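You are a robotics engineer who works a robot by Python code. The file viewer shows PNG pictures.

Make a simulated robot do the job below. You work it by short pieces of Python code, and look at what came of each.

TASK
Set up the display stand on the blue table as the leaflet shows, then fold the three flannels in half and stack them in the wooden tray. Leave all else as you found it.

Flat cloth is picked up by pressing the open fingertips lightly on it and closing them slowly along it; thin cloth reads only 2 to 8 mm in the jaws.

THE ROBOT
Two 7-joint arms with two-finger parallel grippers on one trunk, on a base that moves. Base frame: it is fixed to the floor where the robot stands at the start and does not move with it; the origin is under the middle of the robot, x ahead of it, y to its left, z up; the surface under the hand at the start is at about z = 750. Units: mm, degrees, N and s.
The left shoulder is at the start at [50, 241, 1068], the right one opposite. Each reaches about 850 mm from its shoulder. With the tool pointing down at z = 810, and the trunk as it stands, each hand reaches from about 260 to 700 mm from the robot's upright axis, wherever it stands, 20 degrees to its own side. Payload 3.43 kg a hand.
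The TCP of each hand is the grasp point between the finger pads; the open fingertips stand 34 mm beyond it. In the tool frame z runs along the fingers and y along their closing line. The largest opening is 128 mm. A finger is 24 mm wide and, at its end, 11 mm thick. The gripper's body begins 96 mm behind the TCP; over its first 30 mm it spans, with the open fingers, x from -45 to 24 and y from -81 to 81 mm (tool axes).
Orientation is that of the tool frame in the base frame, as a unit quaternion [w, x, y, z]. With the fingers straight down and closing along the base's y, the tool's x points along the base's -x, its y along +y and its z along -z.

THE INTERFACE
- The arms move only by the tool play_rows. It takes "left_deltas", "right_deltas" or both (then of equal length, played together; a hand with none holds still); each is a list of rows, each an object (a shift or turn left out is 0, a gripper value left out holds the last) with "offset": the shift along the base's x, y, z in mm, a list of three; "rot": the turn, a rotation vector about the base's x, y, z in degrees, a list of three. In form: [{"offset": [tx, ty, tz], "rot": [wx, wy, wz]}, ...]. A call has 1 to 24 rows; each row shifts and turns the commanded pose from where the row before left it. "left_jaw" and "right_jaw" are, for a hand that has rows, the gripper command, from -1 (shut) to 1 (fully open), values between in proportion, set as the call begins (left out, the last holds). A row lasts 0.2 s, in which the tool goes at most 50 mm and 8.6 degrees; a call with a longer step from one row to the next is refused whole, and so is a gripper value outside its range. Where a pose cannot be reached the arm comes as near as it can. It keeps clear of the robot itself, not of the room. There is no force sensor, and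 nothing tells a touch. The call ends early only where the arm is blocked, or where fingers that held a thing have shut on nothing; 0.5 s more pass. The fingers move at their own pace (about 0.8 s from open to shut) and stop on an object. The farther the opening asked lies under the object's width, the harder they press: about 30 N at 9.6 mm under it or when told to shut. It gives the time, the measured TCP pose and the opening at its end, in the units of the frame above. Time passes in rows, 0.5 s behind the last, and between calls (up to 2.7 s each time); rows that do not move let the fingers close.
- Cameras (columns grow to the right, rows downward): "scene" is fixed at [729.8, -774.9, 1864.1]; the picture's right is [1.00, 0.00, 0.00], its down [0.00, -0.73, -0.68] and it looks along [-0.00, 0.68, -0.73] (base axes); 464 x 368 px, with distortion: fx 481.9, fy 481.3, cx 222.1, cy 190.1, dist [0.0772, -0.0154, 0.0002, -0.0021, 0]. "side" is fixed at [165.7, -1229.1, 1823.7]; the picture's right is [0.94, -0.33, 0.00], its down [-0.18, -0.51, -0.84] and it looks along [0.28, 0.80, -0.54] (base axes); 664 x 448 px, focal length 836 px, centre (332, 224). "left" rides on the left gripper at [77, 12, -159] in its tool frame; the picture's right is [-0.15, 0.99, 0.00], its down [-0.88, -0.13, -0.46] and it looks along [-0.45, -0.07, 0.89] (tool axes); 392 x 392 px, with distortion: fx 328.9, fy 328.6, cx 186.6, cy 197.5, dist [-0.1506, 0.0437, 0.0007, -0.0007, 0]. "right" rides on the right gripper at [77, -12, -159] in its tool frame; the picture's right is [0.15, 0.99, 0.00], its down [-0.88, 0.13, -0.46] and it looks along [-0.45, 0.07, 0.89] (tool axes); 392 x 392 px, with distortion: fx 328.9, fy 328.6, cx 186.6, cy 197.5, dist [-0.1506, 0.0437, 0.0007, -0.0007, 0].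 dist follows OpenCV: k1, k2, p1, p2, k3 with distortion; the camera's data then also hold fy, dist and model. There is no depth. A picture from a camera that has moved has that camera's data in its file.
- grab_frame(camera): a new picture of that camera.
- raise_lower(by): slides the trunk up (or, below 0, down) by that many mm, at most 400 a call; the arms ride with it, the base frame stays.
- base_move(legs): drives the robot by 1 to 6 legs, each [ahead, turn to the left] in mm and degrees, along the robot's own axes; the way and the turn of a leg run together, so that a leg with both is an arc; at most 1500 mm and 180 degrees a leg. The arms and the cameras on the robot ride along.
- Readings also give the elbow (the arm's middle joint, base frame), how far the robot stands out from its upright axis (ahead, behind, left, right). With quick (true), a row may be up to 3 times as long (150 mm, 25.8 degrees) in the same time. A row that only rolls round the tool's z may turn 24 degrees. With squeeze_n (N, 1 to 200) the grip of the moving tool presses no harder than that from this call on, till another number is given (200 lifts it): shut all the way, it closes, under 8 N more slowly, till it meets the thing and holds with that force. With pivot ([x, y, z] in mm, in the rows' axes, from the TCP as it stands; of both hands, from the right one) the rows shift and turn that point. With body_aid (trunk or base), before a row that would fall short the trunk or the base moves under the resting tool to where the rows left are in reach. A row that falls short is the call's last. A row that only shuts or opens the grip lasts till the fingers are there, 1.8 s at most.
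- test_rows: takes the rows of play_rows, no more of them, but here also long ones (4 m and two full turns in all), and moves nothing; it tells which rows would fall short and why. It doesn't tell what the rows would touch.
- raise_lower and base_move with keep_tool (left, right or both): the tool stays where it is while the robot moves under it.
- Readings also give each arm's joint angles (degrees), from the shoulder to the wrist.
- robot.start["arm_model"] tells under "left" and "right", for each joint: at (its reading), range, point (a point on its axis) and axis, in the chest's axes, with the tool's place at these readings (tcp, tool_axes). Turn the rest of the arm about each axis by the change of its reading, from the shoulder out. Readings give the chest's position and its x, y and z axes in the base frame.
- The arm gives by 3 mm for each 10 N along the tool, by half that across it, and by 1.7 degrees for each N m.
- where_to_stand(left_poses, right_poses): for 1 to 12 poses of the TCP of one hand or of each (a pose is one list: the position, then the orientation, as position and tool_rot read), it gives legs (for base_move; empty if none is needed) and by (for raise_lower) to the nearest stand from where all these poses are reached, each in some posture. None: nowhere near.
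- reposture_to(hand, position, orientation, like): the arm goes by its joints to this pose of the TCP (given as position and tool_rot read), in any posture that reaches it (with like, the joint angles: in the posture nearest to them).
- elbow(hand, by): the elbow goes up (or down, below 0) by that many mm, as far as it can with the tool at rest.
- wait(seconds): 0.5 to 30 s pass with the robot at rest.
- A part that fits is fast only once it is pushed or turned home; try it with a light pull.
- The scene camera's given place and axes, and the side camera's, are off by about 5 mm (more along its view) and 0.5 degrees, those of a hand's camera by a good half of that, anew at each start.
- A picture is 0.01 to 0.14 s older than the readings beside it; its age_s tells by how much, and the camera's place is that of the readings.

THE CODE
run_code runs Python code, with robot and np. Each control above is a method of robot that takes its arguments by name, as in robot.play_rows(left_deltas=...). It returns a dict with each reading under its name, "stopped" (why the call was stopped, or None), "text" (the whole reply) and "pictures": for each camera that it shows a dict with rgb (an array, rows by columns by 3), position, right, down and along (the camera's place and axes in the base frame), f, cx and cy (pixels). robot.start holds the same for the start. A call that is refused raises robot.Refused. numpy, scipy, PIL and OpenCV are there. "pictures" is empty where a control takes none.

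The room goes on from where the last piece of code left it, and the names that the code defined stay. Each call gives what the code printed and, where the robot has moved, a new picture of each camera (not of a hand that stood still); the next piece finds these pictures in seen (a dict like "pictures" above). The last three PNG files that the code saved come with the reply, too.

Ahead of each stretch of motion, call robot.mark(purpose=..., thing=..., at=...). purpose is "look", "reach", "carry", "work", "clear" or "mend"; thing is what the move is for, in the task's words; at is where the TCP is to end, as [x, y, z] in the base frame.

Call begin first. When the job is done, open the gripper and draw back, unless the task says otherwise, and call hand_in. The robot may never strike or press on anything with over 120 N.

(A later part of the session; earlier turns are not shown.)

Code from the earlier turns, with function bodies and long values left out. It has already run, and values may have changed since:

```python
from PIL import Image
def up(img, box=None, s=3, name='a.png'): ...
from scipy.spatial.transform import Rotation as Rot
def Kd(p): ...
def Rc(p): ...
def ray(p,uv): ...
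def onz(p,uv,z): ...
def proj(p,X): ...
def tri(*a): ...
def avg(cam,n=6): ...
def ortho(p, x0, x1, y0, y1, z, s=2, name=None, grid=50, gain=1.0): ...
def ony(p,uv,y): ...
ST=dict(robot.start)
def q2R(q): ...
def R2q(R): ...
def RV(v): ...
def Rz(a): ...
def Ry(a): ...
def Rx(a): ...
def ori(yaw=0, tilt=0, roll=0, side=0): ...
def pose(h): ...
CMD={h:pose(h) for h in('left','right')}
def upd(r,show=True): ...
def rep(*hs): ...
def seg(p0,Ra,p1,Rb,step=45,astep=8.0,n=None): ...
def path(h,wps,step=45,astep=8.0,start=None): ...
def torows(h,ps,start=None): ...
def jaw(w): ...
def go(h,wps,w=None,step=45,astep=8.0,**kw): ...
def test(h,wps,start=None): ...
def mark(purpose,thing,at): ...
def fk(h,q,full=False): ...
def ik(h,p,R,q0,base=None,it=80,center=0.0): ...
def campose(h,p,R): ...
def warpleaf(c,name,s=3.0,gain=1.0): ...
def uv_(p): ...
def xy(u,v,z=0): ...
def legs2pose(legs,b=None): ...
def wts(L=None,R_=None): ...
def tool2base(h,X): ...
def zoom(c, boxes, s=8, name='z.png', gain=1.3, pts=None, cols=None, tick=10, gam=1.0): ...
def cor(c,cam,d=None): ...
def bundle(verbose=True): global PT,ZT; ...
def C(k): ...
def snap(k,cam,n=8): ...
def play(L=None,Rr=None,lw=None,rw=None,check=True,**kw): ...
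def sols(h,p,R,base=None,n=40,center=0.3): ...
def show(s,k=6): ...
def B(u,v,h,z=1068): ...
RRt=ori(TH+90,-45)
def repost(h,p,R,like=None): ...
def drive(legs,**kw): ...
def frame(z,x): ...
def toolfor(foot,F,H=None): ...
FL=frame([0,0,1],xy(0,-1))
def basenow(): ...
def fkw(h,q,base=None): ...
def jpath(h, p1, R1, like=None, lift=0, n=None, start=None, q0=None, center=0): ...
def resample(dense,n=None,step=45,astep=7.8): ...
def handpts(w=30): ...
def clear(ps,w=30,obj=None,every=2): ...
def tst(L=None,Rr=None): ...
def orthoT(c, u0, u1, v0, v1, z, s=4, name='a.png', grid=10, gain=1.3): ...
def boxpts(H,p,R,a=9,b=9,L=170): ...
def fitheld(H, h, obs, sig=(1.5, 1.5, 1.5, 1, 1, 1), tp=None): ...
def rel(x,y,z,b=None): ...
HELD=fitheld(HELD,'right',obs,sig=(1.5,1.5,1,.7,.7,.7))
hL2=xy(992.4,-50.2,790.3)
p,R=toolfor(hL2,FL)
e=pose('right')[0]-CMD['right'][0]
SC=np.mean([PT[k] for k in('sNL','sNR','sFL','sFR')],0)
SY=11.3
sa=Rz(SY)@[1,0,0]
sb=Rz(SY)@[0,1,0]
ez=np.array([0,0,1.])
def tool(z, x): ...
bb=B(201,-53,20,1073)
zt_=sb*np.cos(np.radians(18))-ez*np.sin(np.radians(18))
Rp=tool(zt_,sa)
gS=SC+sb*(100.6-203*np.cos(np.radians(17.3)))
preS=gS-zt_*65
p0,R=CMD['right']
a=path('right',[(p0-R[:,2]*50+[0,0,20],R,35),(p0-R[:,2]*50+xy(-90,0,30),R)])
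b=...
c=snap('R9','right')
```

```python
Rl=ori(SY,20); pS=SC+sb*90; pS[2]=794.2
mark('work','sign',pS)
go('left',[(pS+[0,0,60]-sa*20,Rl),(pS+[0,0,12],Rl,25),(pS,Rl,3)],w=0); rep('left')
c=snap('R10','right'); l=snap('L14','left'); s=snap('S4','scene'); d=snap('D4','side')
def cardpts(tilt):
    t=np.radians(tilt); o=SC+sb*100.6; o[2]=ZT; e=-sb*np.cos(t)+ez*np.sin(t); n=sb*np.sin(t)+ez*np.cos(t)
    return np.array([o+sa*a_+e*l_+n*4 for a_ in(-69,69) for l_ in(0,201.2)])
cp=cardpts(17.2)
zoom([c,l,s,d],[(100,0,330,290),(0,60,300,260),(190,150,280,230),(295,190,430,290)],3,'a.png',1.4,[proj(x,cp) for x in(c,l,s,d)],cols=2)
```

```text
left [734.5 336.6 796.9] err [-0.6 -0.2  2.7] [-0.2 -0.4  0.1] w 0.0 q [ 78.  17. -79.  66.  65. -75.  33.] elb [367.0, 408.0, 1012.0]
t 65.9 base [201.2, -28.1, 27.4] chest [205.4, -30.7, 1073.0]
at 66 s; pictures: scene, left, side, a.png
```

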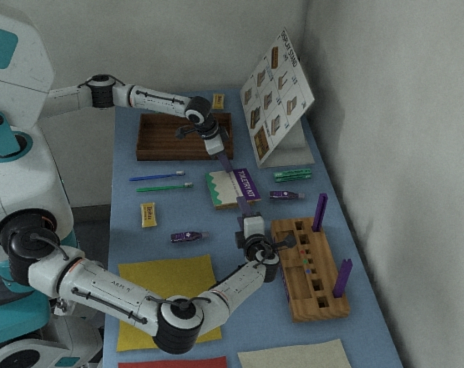

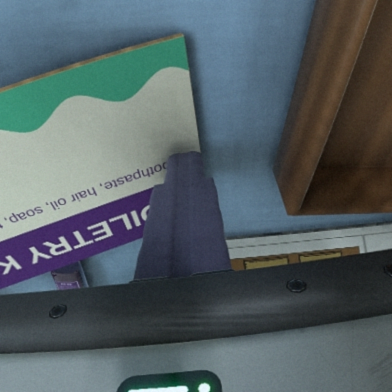

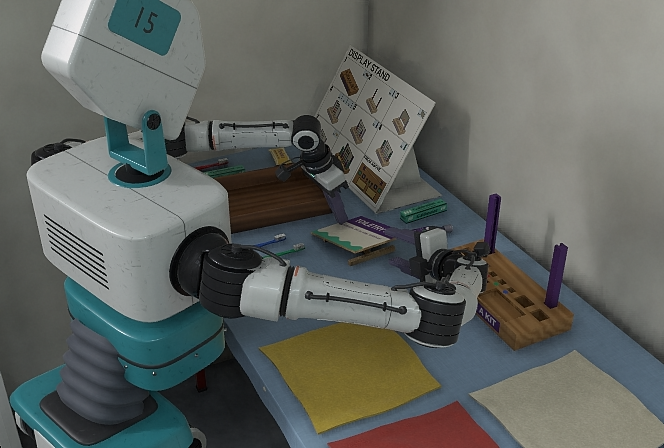

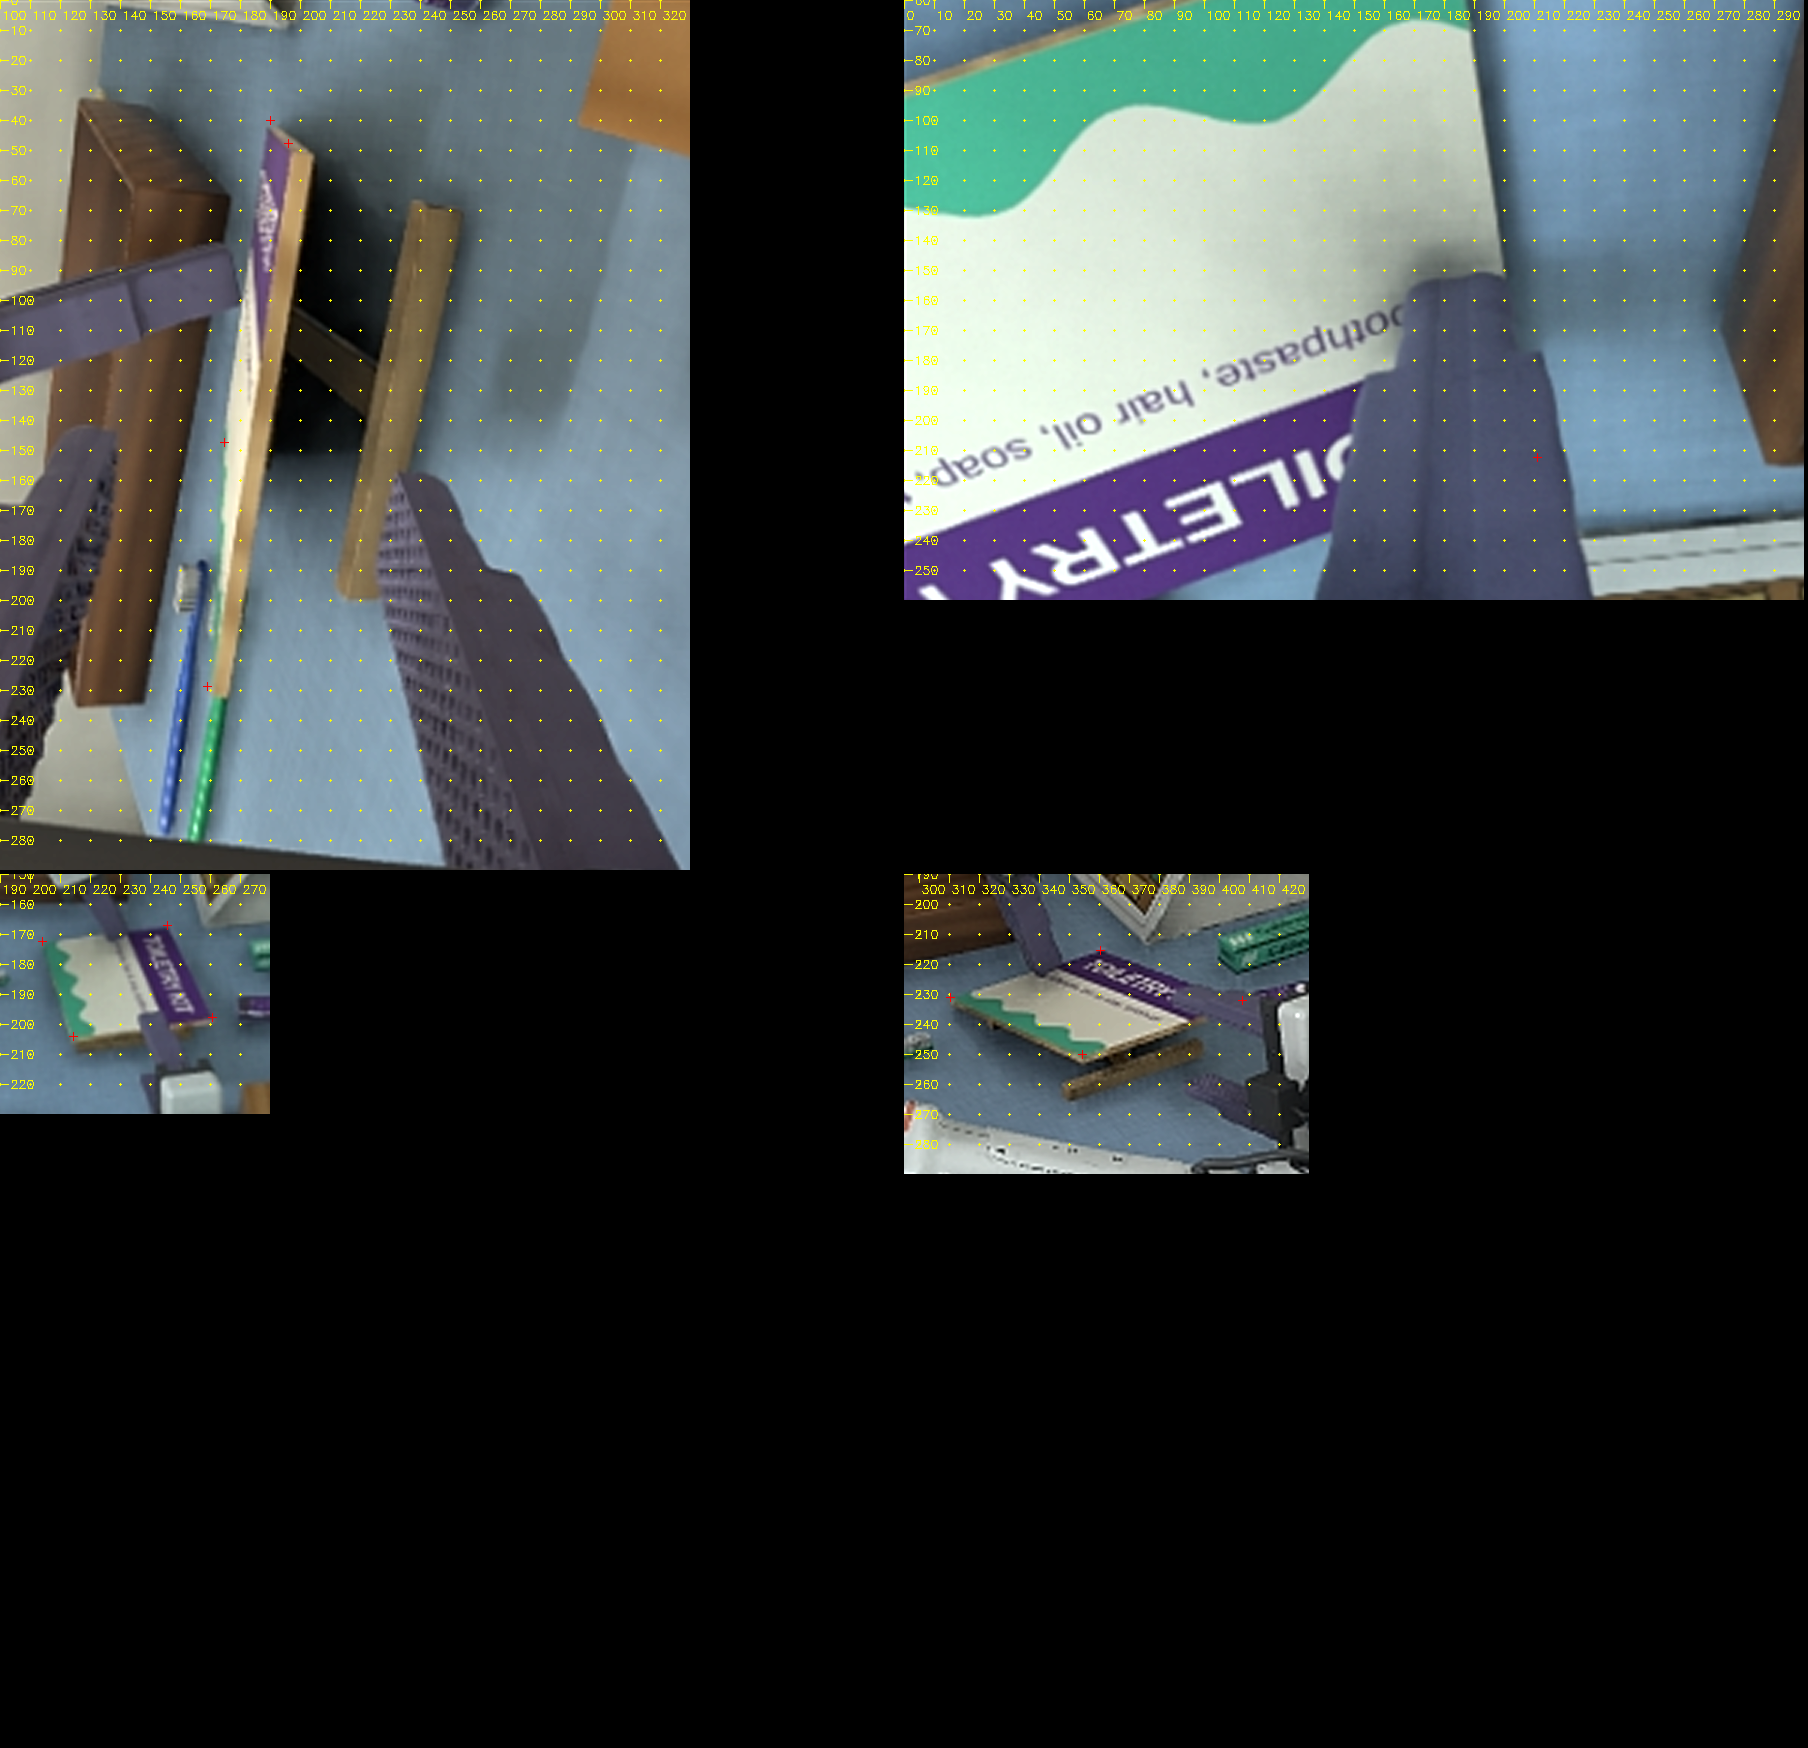

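```python
t17=np.radians(17); zt_=sb*np.cos(t17)-ez*np.sin(t17); Rp=tool(zt_,sa)
gS=SC+sb*(100.6-202*np.cos(t17)); gS[2]=ZT+202*np.sin(t17)+2.2
mark('reach','sign',gS)
go('right',[(gS-zt_*30,Rp,35),(gS,Rp,15)],w=40); rep('right')
go('right',[(None,None)],w=0); rep()
c=snap('R11','right')
zoom(c,[(100,0,330,290)],4,'a.png',1.4)
```

```text
right [770.7 157.8 813.1] err [-0.2 -0.   0.5] [0.2 0.1 0.2] w 40.2 q [ 72.  43. -97.  72.  -7.  40. -15.] elb [656.0, -290.0, 998.0]
t 67.1 base [201.2, -28.1, 27.4] chest [205.5, -30.6, 1073.0]
left [734.6 336.6 797. ] err [-0.5 -0.2  2.8] [-0.2 -0.4 -0. ] w 0.0 q [ 78.  17. -79.  66.  65. -75.  33.] elb [366.0, 408.0, 1012.0]
right [770.7 157.5 812.2] err [-0.2 -0.3 -0.4] [0.  0.  0.3] w 4.2 q [ 72.  43. -97.  72.  -7.  40. -15.] elb [656.0, -290.0, 997.0]
t 67.8 base [201.2, -28.1, 27.4] chest [205.5, -30.6, 1072.9]
at 68 s; pictures: scene, right, side, a.png
```

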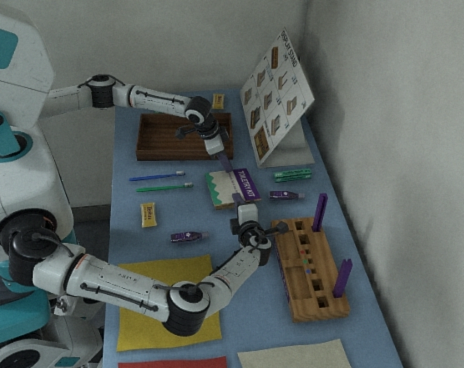

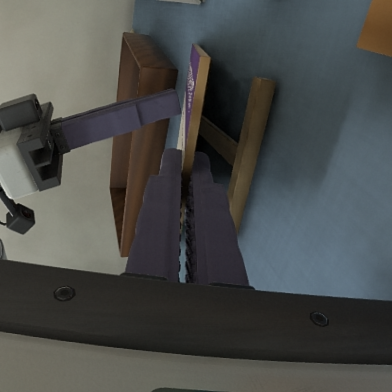

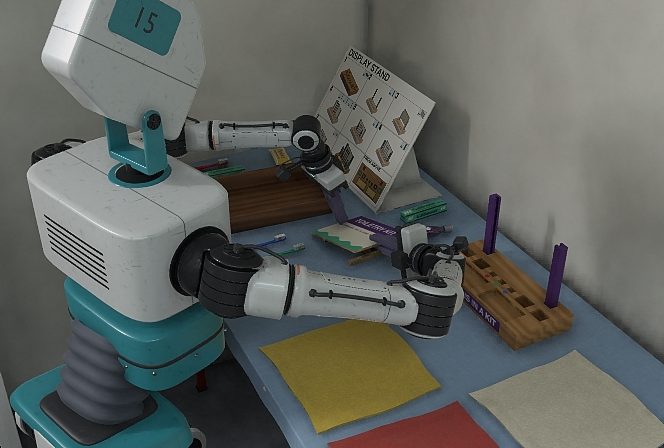

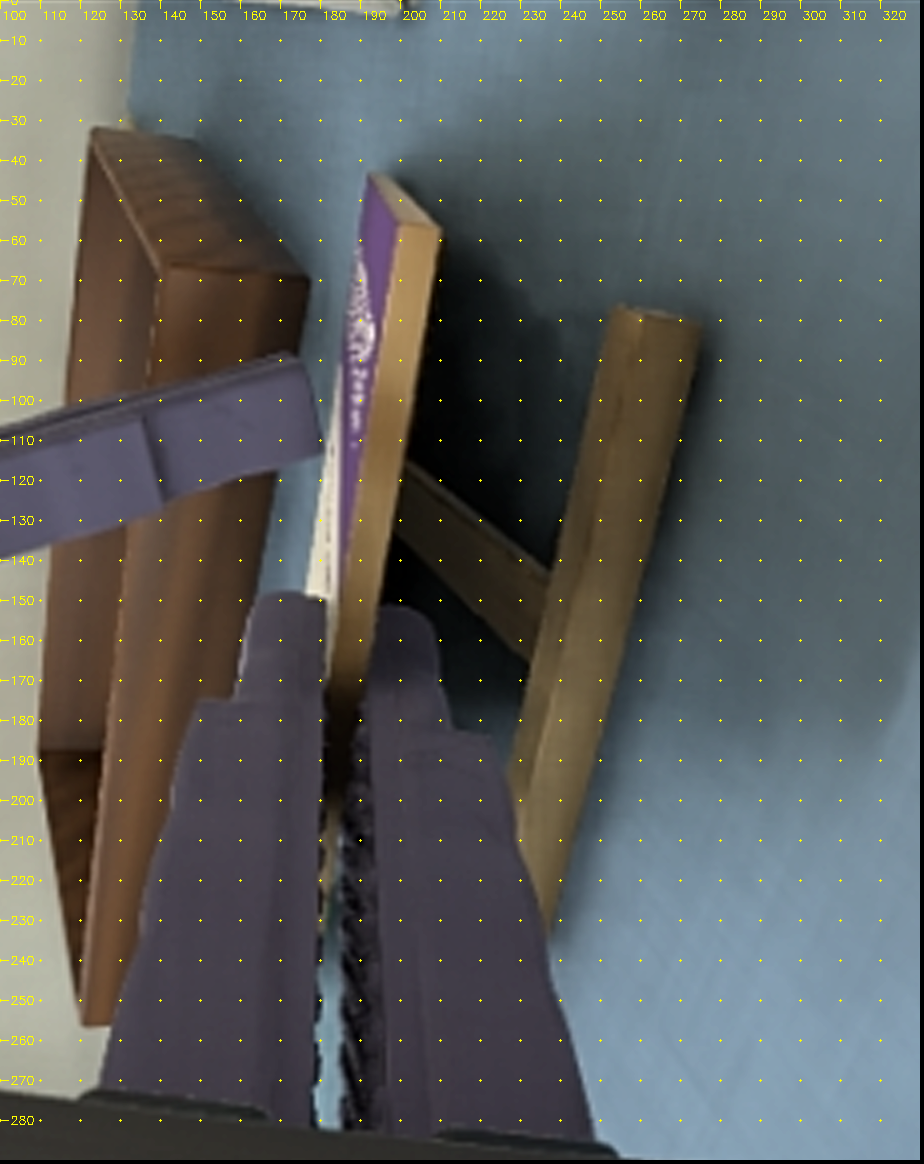

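```python
CH=(np.array([-69,0,101.4]),frame([1,0,0],[0,-1,0]))   # card in right hand: origin bottom centre, z up, x print normal
def cardbox(H,p,R): return boxpts(H,p,R,2.4,100.6,138)
Fc=frame(ez,xy(-1,0))
hp_,hR_=toolfor(xy(680,100,891),Fc,CH); print(uv_(hp_),hp_[2])
take=xy(680,155,1024); pret=take-RRt[:,2]*80
pl0,Rl=CMD['left']; pr0,Rp=CMD['right']
la=path('left',[(pl0+[0,0,35],None),(pl0+[0,0,120]+xy(-20,30),None)])
lb=jpath('left',pret,RRt,[90,34,-69,94,124,-80,134],start=la[-1],lift=20)
n=len(la+lb)
ra=[(pr0,Rp)]+path('right',[(pr0+[0,0,15],None),(pr0+[0,0,50],None)])
rb=path('right',[(hp_,hR_,45,max(12,n-len(ra)))],start=ra[-1])
PL=la+lb; PR=ra+rb; n=max(len(PL),len(PR)); PL+=[PL[-1]]*(n-len(PL)); PR+=[PR[-1]]*(n-len(PR))
def dist_card(X,H,p,R):
    L=((X-p)@R-H[0])@H[1]; d=np.abs(L-[0,0,69])-[2.4,100.6,69]; return np.linalg.norm(np.maximum(d,0),axis=1).min()
print([round(dist_card(handpts(30)@a[1].T+a[0],CH,*b)) for a,b in zip(PL,PR)])
print([round(cardbox(CH,*b)[:,2].min()) for b in PR])
clear(PL,30,every=4); ok=tst(PL,PR)
```

```text
[680.   -1.4] 959.9999999999999
ik [  99.   22.  -68.   46.  125. -104.  110.] err 0.0 marg 11
[27, 43, 40, 64, 64, 63, 58, 52, 45, 37, 28, 20, 15, 11, 8, 11, 16, 23]
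[751, 766, 801, 803, 805, 808, 812, 816, 820, 826, 831, 838, 845, 853, 862, 871, 881, 891]
 0 tcp uv [773. 238.] z 829 | hand zmin 794 umax 796 v 152..319
 4 tcp uv [750. 269.] z 921 | hand zmin 885 umax 776 v 185..357
 8 tcp uv [737. 262.] z 958 | hand zmin 921 umax 800 v 196..373
12 tcp uv [720. 242.] z 1005 | hand zmin 966 umax 801 v 200..399
16 tcp uv [691. 217.] z 1063 | hand zmin 1029 umax 773 v 185..439
17 tcp uv [680. 212.] z 1080 | hand zmin 1048 umax 761 v 179..448
every row is in reach
at 68 s; pictures: scene, side
```

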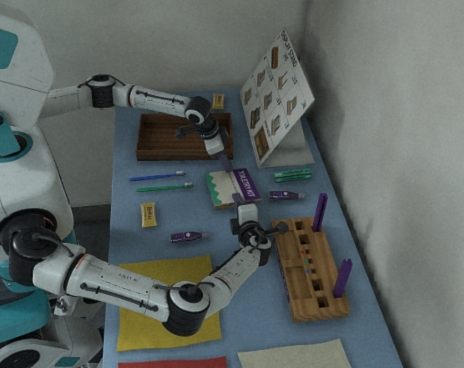

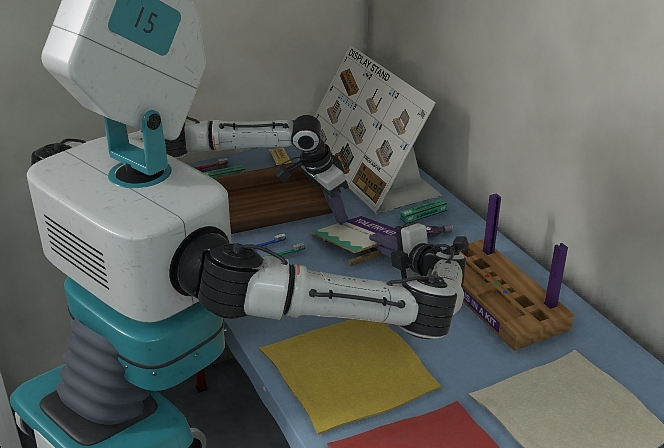

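```python
hp_,hR_=toolfor(xy(650,100,866),Fc,CH)
take=xy(650,155,999); pret=take-RRt[:,2]*80
lb=jpath('left',pret,RRt,[90,34,-69,94,124,-80,134],start=la[-1],lift=60)
n=len(la+lb)
rb=path('right',[(hp_,hR_,45,max(12,n-len(ra)))],start=ra[-1])
PL=la+lb; PR=ra+rb; n=max(len(PL),len(PR)); PL+=[PL[-1]]*(n-len(PL)); PR+=[PR[-1]]*(n-len(PR))
dd=[round(dist_card(handpts(30)@a[1].T+a[0],CH,*b)) for a,b in zip(PL,PR)]; print(dd); assert min(dd)>=20
mark('carry','sign',hp_)
play(PL[:2],PR[:2]); play(PL[2:],PR[2:],lw=30); rep()
c=snap('R12','right'); l=snap('L15','left'); s=snap('S4','scene'); d=snap('D4','side')
cp=cardbox(CH,*pose('right'))
zoom([c,l,s,d],[(100,0,300,290),(100,0,300,290),(150,110,260,230),(280,120,430,280)],3,'a.png',1.4,[proj(x,cp) for x in(c,l,s,d)],cols=3)
```

```text
ik [ 95.  30. -68.  62. 127. -99. 115.] err 0.0 marg 16
[27, 43, 40, 65, 73, 79, 80, 78, 74, 70, 65, 59, 53, 47, 40, 34, 28, 23]
left [ 616.5  293.5 1055.7] err [-0.3 -1.1  0.1] [0.1 0.1 0. ] w 30.1 q [  88.   26.  -52.   62.  115. -106.  119.] elb [334.0, 448.0, 1074.0]
right [645.   82.1 935. ] err [ 0.4 -1.4  0. ] [ 0.1  0.  -0. ] w 4.2 q [  36.   68.  -55.  118.  -11.   26. -104.] elb [569.0, -430.0, 973.0]
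t 72.4 base [201.2, -28.1, 27.4] chest [206.0, -30.6, 1071.2]
at 72 s; pictures: scene, right, left, side, a.png
```

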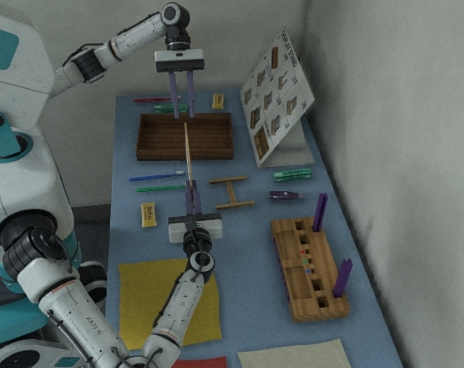

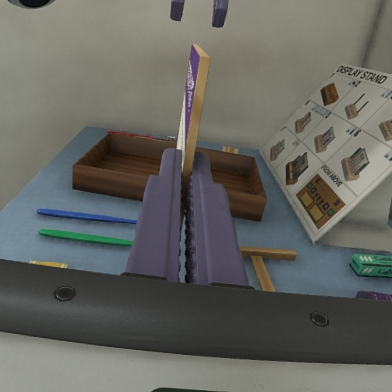

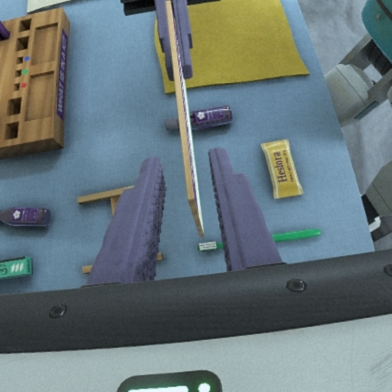

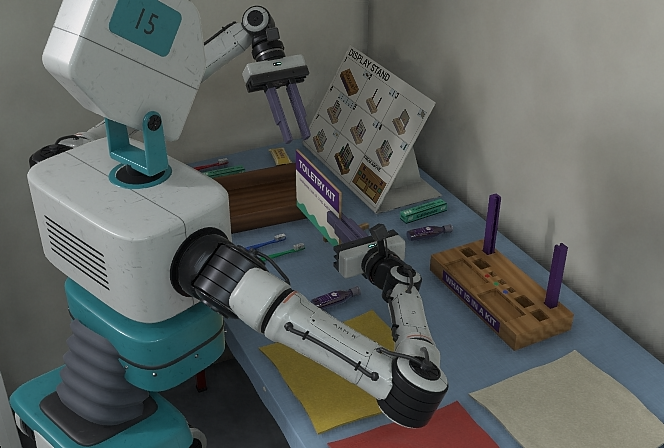

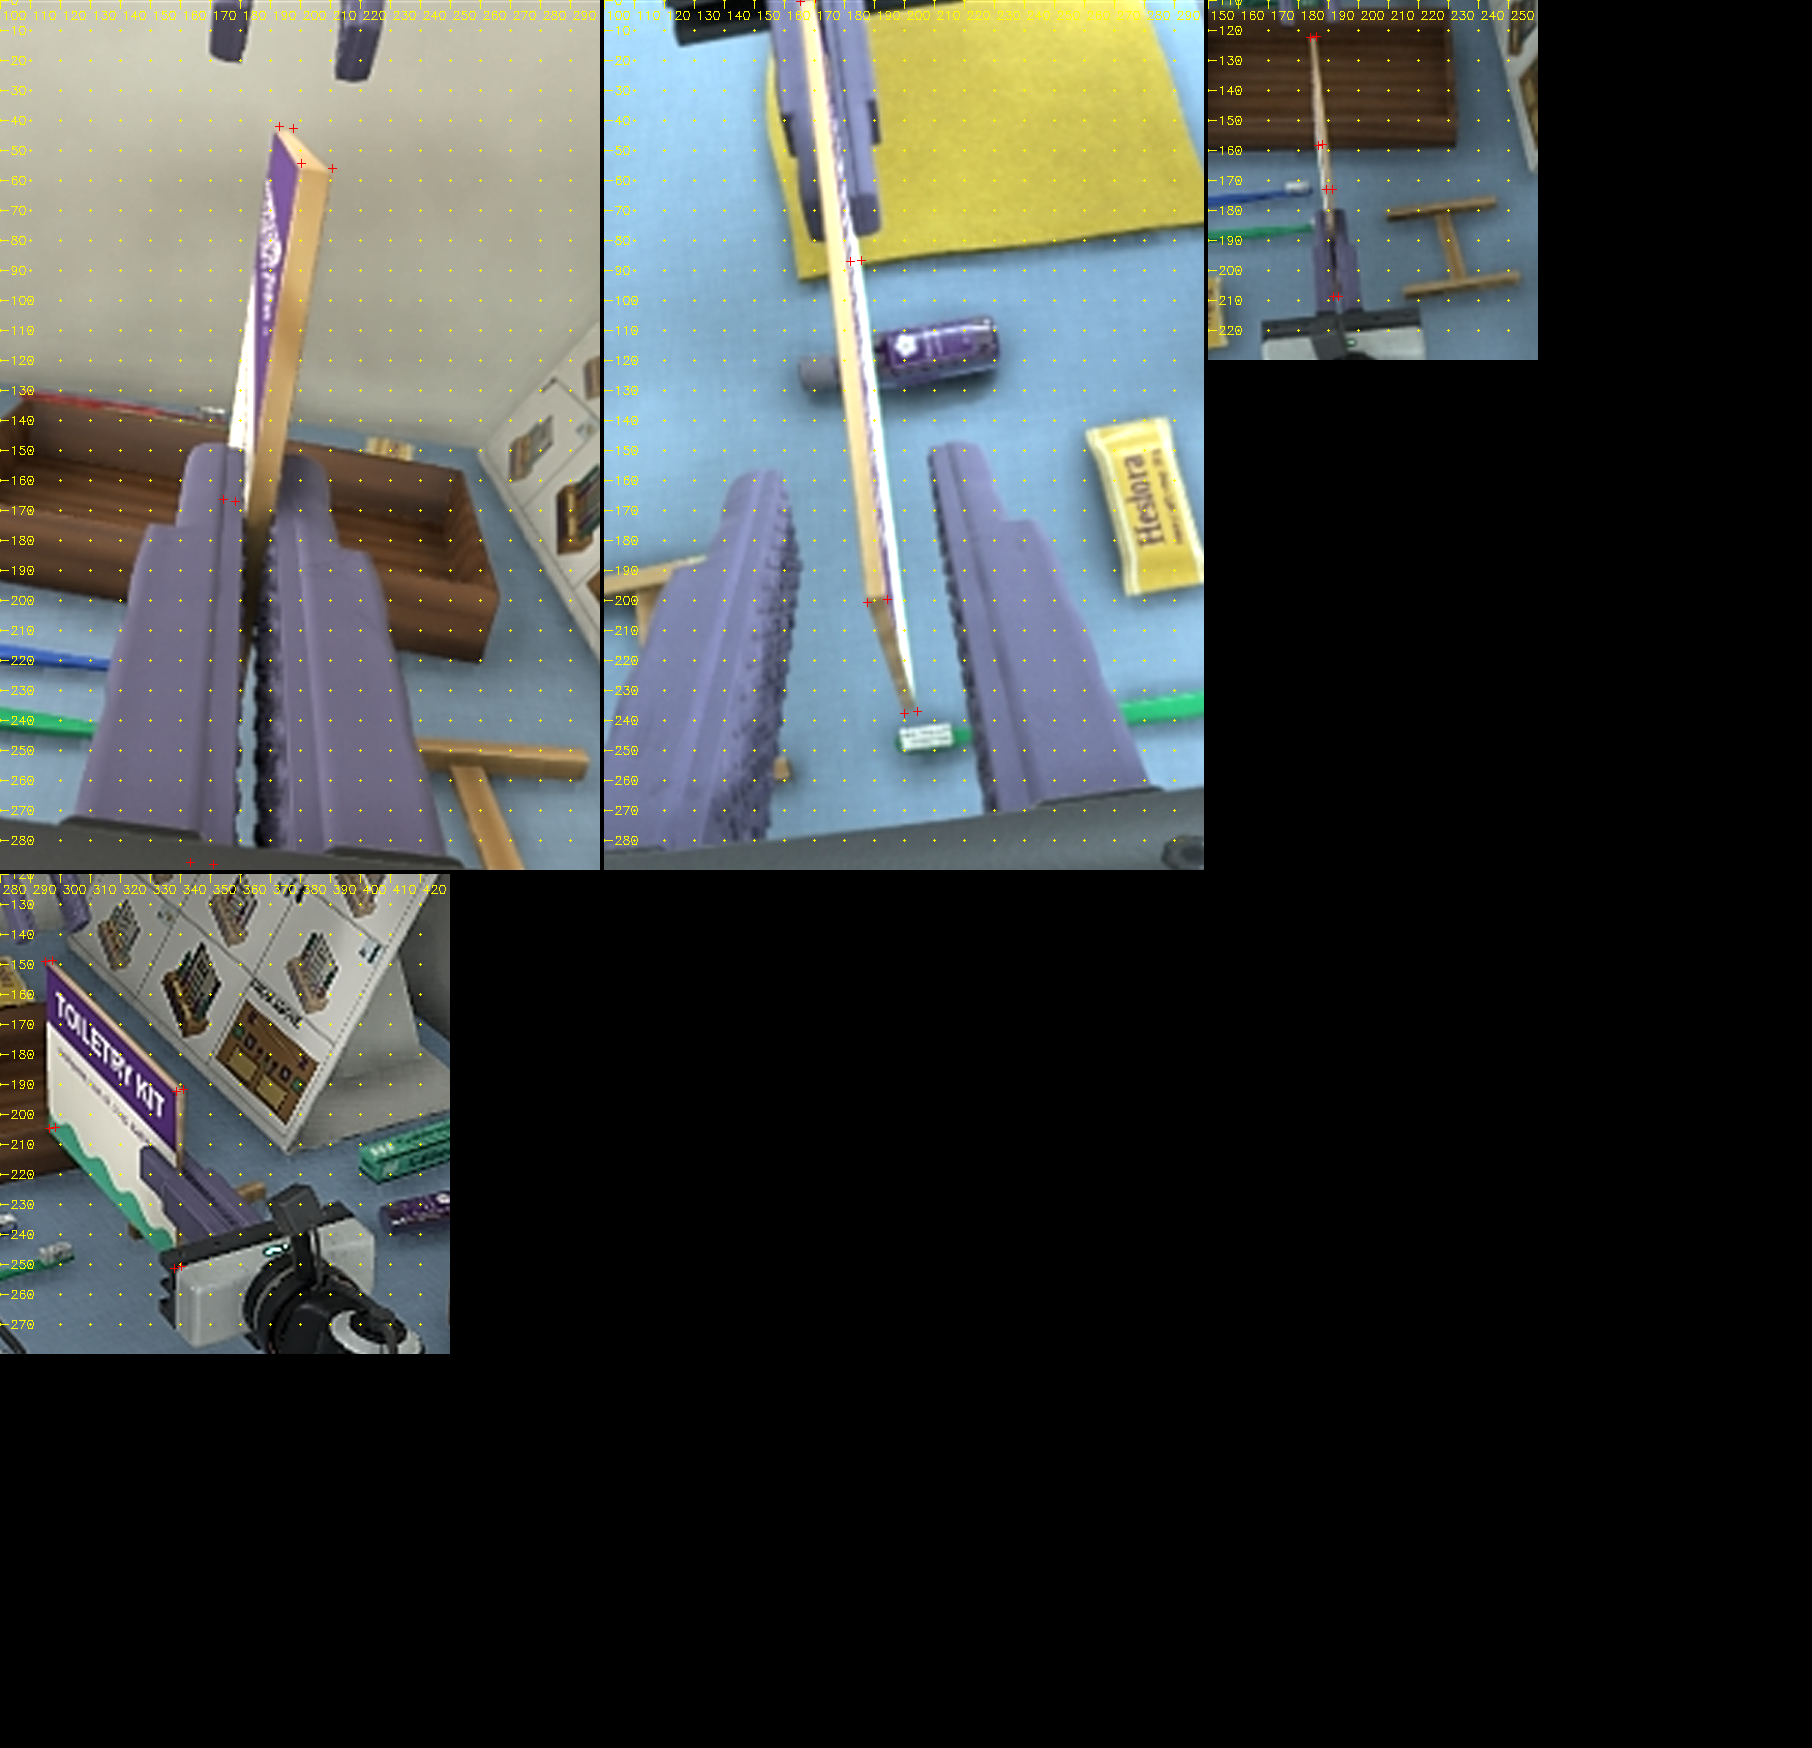

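```python
take=xy(649.5,154,998.5)
mark('reach','sign',take)
go('left',[(take-RRt[:,2]*25,RRt,30),(take,RRt,25)],w=20); rep('left')
go('left',[(None,None)],w=0); rep()
pr_,Rr_=pose('right'); pl_,Rl_=pose('left')
cw=(pr_+Rr_@CH[0],Rr_@CH[1]); CL=(Rl_.T@(cw[0]-pl_),Rl_.T@cw[1]); print(CL[0].round(1),CL[1].round(3))
assert ST['left_gripper_width']>2.5
p0,R=CMD['right']
mark('clear','sign',p0-R[:,2]*70)
go('right',[(p0,R)],w=40)
go('right',[(p0-R[:,2]*70,R,35)]); rep()
c=snap('R13','right'); l=snap('L16','left')
cp=cardbox(CL,*pose('left')); print(proj(c,cp).round(1),proj(l,cp).round(1))
zoom([c,l],[(140,10,240,290),(140,0,240,280)],5,'a.png',1.2,[proj(x,cp) for x in(c,l)])
```

```text
left [623.7 236.8 998.3] err [-0.1 -0.7 -0.2] [0.1 0.1 0.2] w 19.9 q [ 80.  25. -54.  74. 112. -96. 123.] elb [335.0, 444.0, 1033.0]
t 73.3 base [201.2, -28.1, 27.4] chest [206.0, -30.5, 1071.2]
left [624.  236.8 998.3] err [ 0.2 -0.7 -0.2] [ 0.1 -0.   0.2] w 4.5 q [ 80.  25. -54.  74. 112. -96. 123.] elb [335.0, 444.0, 1033.0]
right [644.6  82.4 934.7] err [-0.  -1.1 -0.3] [0.1 0.1 0.2] w 4.2 q [  36.   68.  -55.  118.  -11.   26. -104.] elb [570.0, -430.0, 973.0]
t 74.0 base [201.2, -28.1, 27.4] chest [205.9, -30.5, 1071.2]
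[-55.1   0.6 132.2] [[ 0.001  0.707  0.707]
 [ 1.    -0.    -0.002]
 [-0.001  0.707 -0.707]]
left [623.7 237.1 998.4] err [-0.1 -0.4 -0.1] [0.3 0.1 0.1] w 4.5 q [ 80.  25. -54.  74. 112. -96. 123.] elb [335.0, 444.0, 1034.0]
right [654.4  12.8 934.3] err [ 0.6 -1.3 -0.7] [0.  0.2 0.1] w 40.2 q [  23.   80.  -45.  117.    1.   37. -114.] elb [538.0, -470.0, 1015.0]
t 75.7 base [201.2, -28.1, 27.4] chest [206.0, -30.4, 1071.2]
[[167.1 226.7]
 [175.2 146.2]
 [178.7 146.7]
 [172.9 227.5]
 [194.3  47.7]
 [191.   39.8]
 [194.9  40.5]
 [201.7  48.9]] [[186.7  97.6]
 [210.5 288. ]
 [205.2 288.6]
 [182.4  98.3]
 [166.6 -11.6]
 [200.5 276.6]
 [190.8 277.8]
 [160.  -10.5]]
at 76 s; pictures: scene, right, left, side, a.png
```

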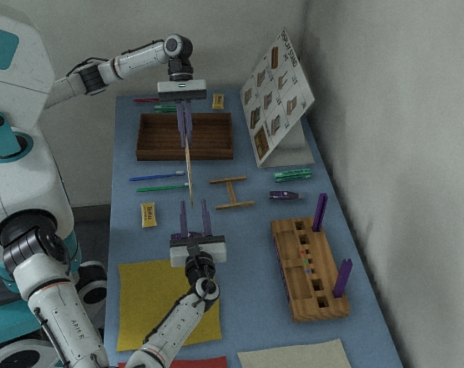

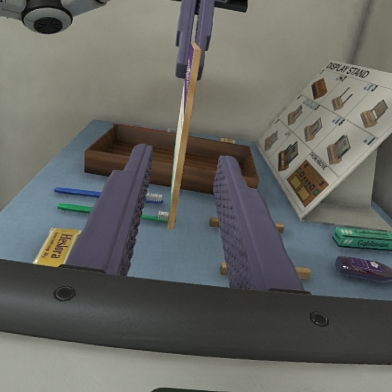

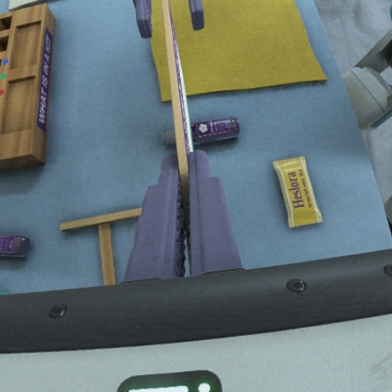

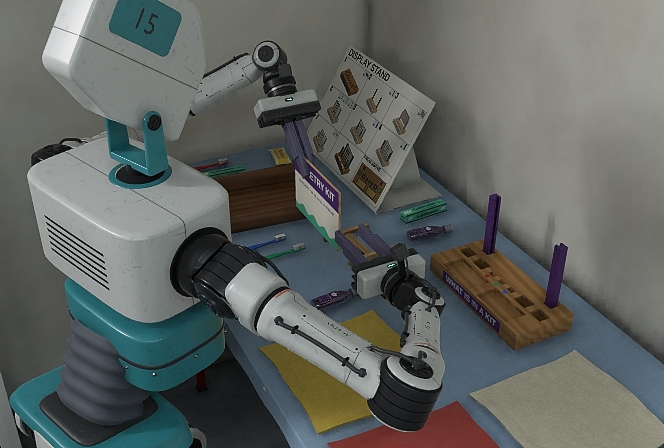

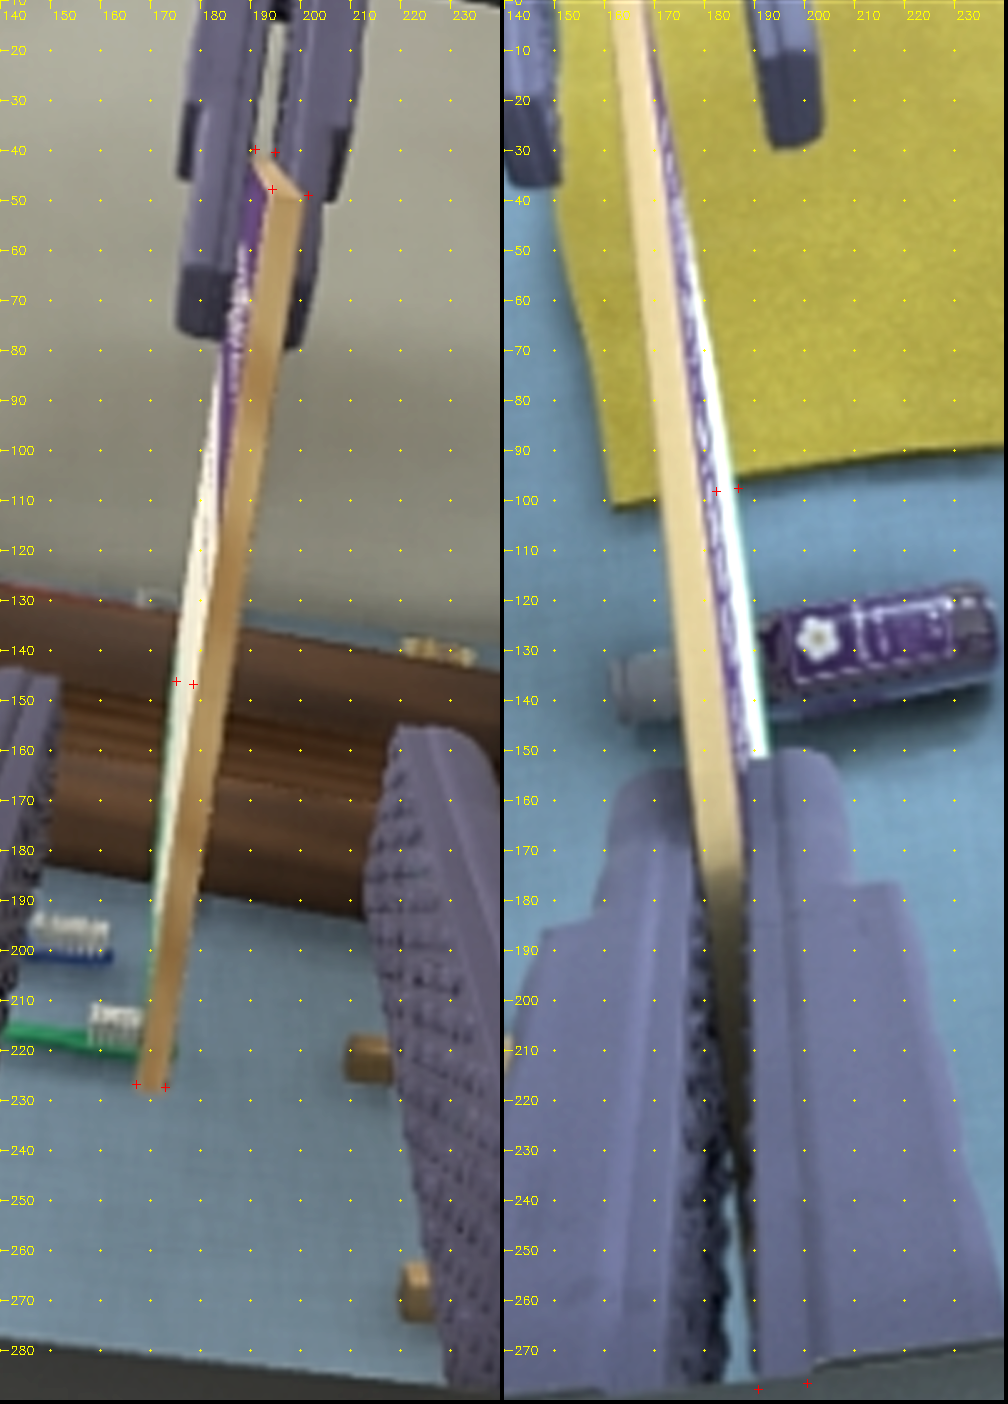

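```python
def lift(by,**kw):
    r=upd(robot.raise_lower(by=float(by),**kw))
    for h in CMD: CMD[h]=pose(h)
    print('chest',ST['chest position']); return r
# refine card in left hand from both hand cameras
obs=[(c,(2.4,-100.6,0),(167.2,227.5),.6),(c,(-2.4,-100.6,0),(173,228.2),.6),(c,(2.4,-100.6,138),(192.9,49),.6),(c,(-2.4,-100.6,138),(200.2,50),.6),(c,(2.4,100.6,138),(189.8,41),.8)]
if np.linalg.norm(proj(c,cp)[0]-[167,227])<5: obs=[(a,(l_[0],-l_[1],l_[2]),u,s_) for a,l_,u,s_ in obs]
CL2=fitheld(CL,'left',obs,sig=(1,1,1,.4,.4,.4)); print(CL2[0].round(1),CL2[1].round(4))
mark('carry','sign',xy(992.5,-100,922))
lift(70)
drive([[0,-66.5]]); rep()
s=snap('S5','scene',12); d=snap('D5','side',12)
PTOP=np.array([xy(992.7+a,v+b,928.3) for v in(-50.2,-261) for a in(-9,9) for b in(-9,9)])
zoom([s,s,d,d],[(305,180,340,215),(328,248,363,283),(476,182,511,217),(543,232,578,267)],12,'a.png',1.8,[proj(x,PTOP) for x in(s,s,d,d)])
```

```text
shift [ 0.08 -0.11 -0.94  0.06  0.33  0.08] res [[-0.1, 0.0], [-0.1, 0.0], [0.1, -0.1], [0.1, 0.0], [0.2, -0.4]]
[-55.9   0.6 132.7] [[-0.0018  0.7081  0.7061]
 [ 1.     -0.0014  0.004 ]
 [ 0.0038  0.7061 -0.7081]]
chest [206.1, -30.4, 1142.9]
base [202.0, -34.1, -39.1] uv [196. -60.] rel -46.6 chest [206.1, -30.4, 1142.9] out [610.0, 280.0, 440.0, 610.0]
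left [ 615.4 -310.9 1068.4] err [0. 0. 0.] [0. 0. 0.] w 4.5 q [ 80.  26. -53.  74. 112. -96. 123.] elb [693.0, 36.0, 1103.0]
right [ 421.5 -426.  1004.6] err [0. 0. 0.] [0. 0. 0.] w 40.2 q [  23.   80.  -45.  117.    1.   37. -114.] elb [-69.0, -508.0, 1085.0]
t 80.4 base [202.0, -34.1, -39.1] chest [206.1, -30.4, 1142.9]
at 80 s; pictures: scene, right, left, side, a.png
```

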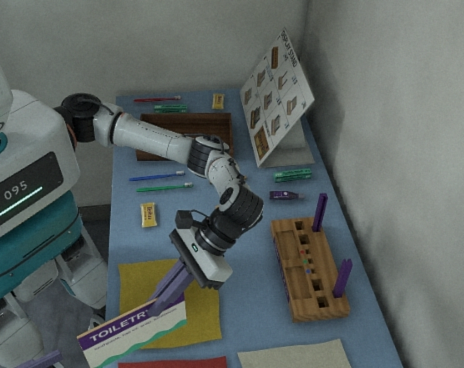

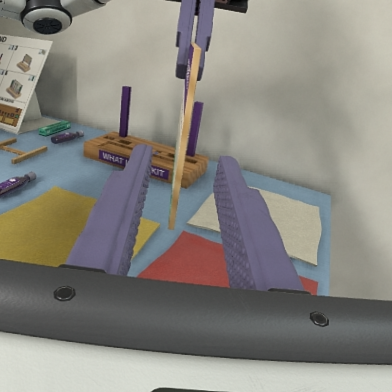

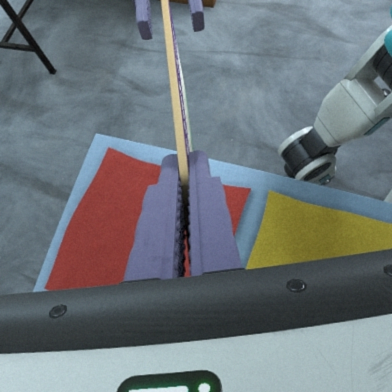

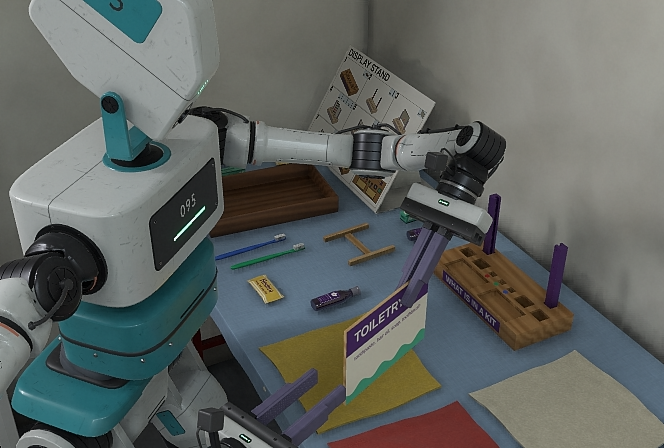

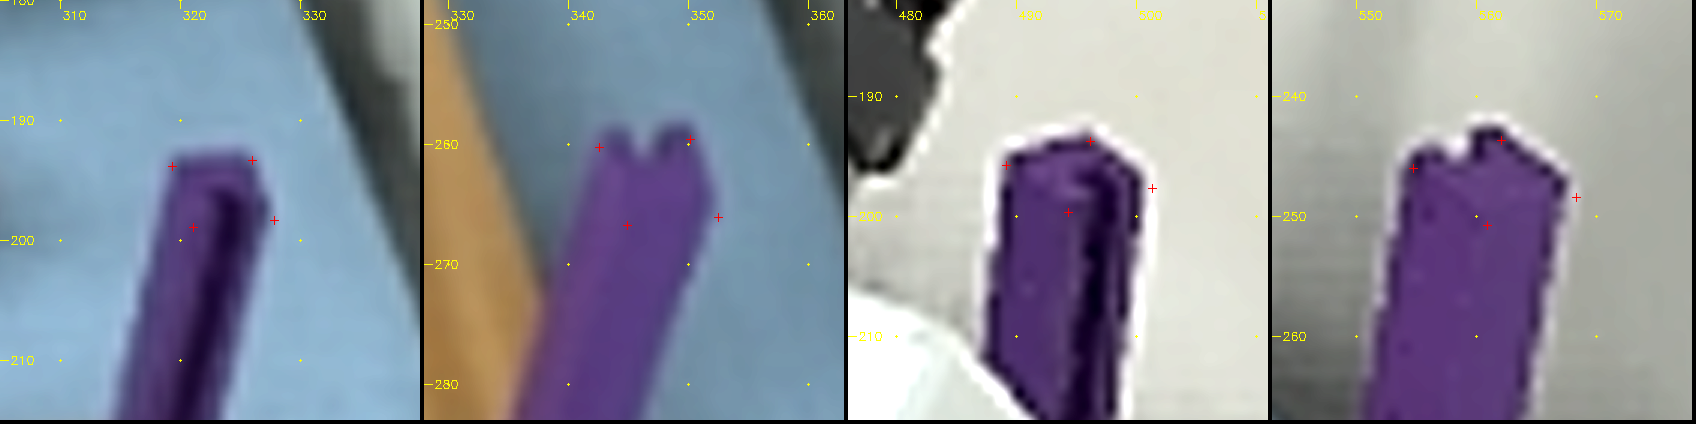

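```python
A=orthoT(C('L11'),975,1010,-280,-243,928.3,14,None,5,1.6); Bq=orthoT(C('R8'),975,1010,-68,-31,928.3,14,None,5,1.6)
A2=orthoT(C('L11'),975,1010,-280,-243,790.3,14,None,5,1.6); B2=orthoT(C('R8'),975,1010,-68,-31,790.3,14,None,5,1.6)
Image.fromarray(np.vstack([np.hstack([Bq,A]),np.hstack([B2,A2])])).save('a.png')
CL=(np.array([-55.7,0.3,132.6]),frame([0.7065,0,-0.7077],[0,1,0]))
p,R=toolfor(xy(980,-150,942),Fc,CL)
p0,R0_=CMD['left']
ps=jpath('left',p,R,None,lift=15)
corn=np.array([CL[0]+CL[1]@np.array([0,s_*100.6,0]) for s_ in(1,-1)])
clear(ps,5,corn); tst(ps+path('left',[toolfor(xy(992.7,-155.5,935),Fc,CL),toolfor(xy(992.7,-155.5,788),Fc,CL)],start=ps[-1]))
prr,Rrr=pose('right'); print([round(dist_card(handpts(40)@Rrr.T+prr,CL,*b)) for b in ps[:6]])
```

```text
ik [ 80.  63. -42.  45.  98. -94. 120.] err 0.0 marg 21
 0 tcp uv [ 613. -383.] z 1072 | hand zmin 1041 umax 829 v -429..-238 | obj [[477.0, -459.0, 940.0], [653.0, -361.0, 939.0]]
 2 tcp uv [ 698. -361.] z 1080 | hand zmin 1048 umax 893 v -390..-182 | obj [[581.0, -462.0, 948.0], [733.0, -331.0, 947.0]]
 4 tcp uv [ 777. -323.] z 1085 | hand zmin 1053 umax 945 v -354..-119 | obj [[683.0, -445.0, 952.0], [806.0, -286.0, 952.0]]
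 6 tcp uv [ 849. -271.] z 1086 | hand zmin 1054 umax 985 v -304..-51 | obj [[780.0, -409.0, 953.0], [870.0, -229.0, 953.0]]
 8 tcp uv [ 910. -207.] z 1083 | hand zmin 1051 umax 1020 v -240..20 | obj [[869.0, -356.0, 950.0], [923.0, -163.0, 950.0]]
10 tcp uv [ 960. -135.] z 1078 | hand zmin 1046 umax 1051 v -166..100 | obj [[946.0, -289.0, 945.0], [964.0, -89.0, 945.0]]
11 tcp uv [980. -96.] z 1075 | hand zmin 1043 umax 1061 v -127..141 | obj [[980.0, -251.0, 942.0], [980.0, -49.0, 942.0]]
every row is in reach
[80, 129, 179, 231, 282, 334]
at 80 s; pictures: scene, side, a.png
```

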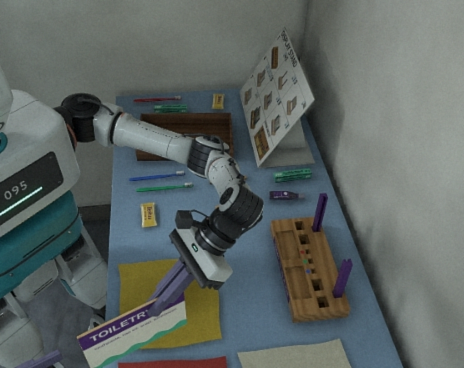

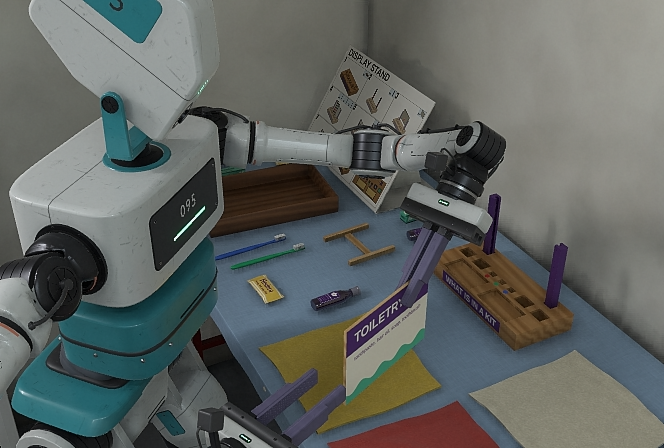

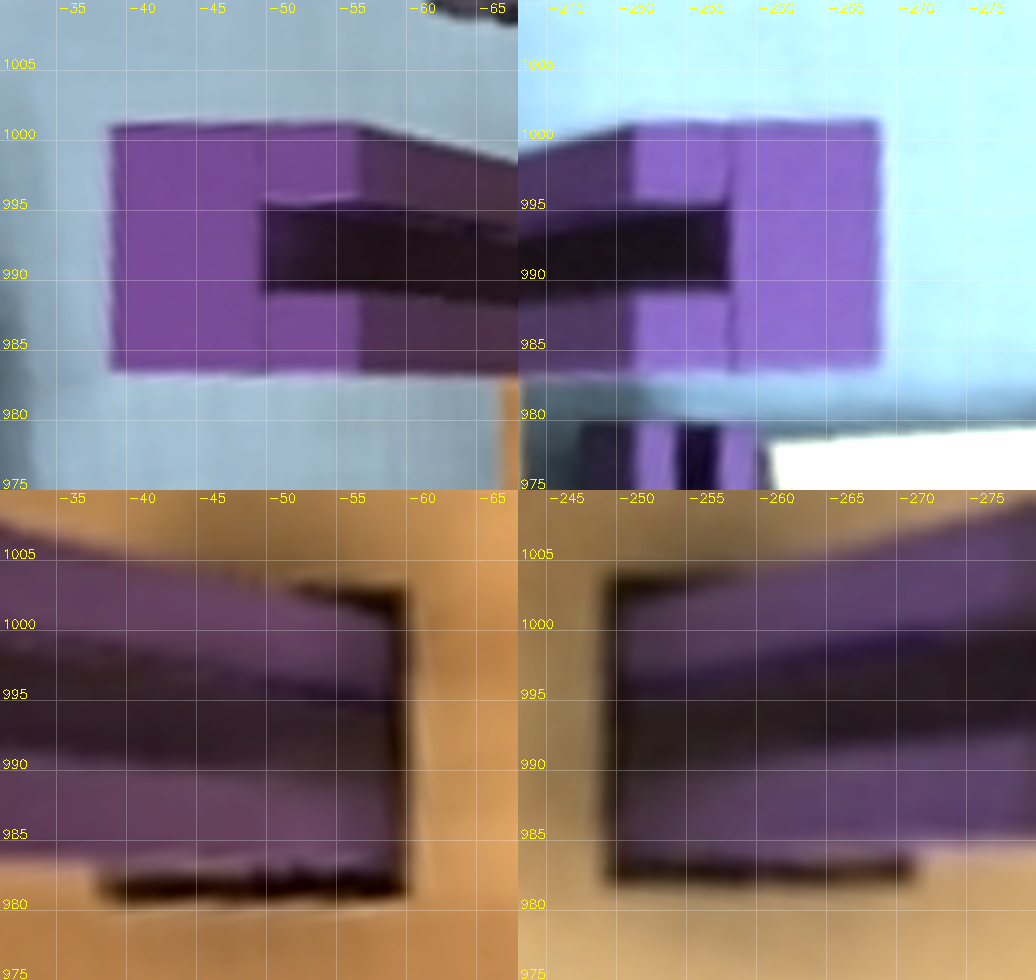

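```python
p,R=toolfor(xy(983,-151,938),Fc,CL)
ps=jpath('left',p,R,None,lift=20)
play(ps); rep('left')
l=snap('L17','left',10); s=snap('S6','scene'); d=snap('D6','side'); c=snap('R14','right')
cp=cardbox(CL,*pose('left')); print(np.array([uv_(x) for x in cp]).round(1),cp[:,2].round(1))
GR=np.array([xy(u,v,928.3) for u in(983.5,989.1,995.5,1001.3) for v in(-251.2,-268.7)])
zoom([l],[(145,50,215,160)],10,'a.png',1.4,[proj(l,np.r_[cp[:4],GR])])
zoom([s,d],[(300,120,365,290),(470,120,590,270)],6,'b.png',1.6,[proj(x,cp) for x in(s,d)])
```

```text
ik [ 81.  63. -42.  44.  98. -94. 119.] err 0.0 marg 21
left [ 987.3   32.4 1070.8] err [-0.2 -0.  -0.4] [ 0.2 -0.1 -0.2] w 4.5 q [ 83.  64. -47.  44. 102. -92. 119.] elb [686.0, 240.0, 1136.0]
t 83.4 base [202.0, -34.1, -39.2] chest [206.0, -30.7, 1142.0]
[[ 980.2 -251.3]
 [ 980.8  -50.1]
 [ 985.6  -50.1]
 [ 985.  -251.3]
 [ 979.9 -251.6]
 [ 980.5  -50.4]
 [ 985.3  -50.4]
 [ 984.7 -251.6]] [ 937.2  937.7  937.7  937.2 1075.2 1075.7 1075.7 1075.2]
at 83 s; pictures: scene, right, left, side, a.png, b.png
```

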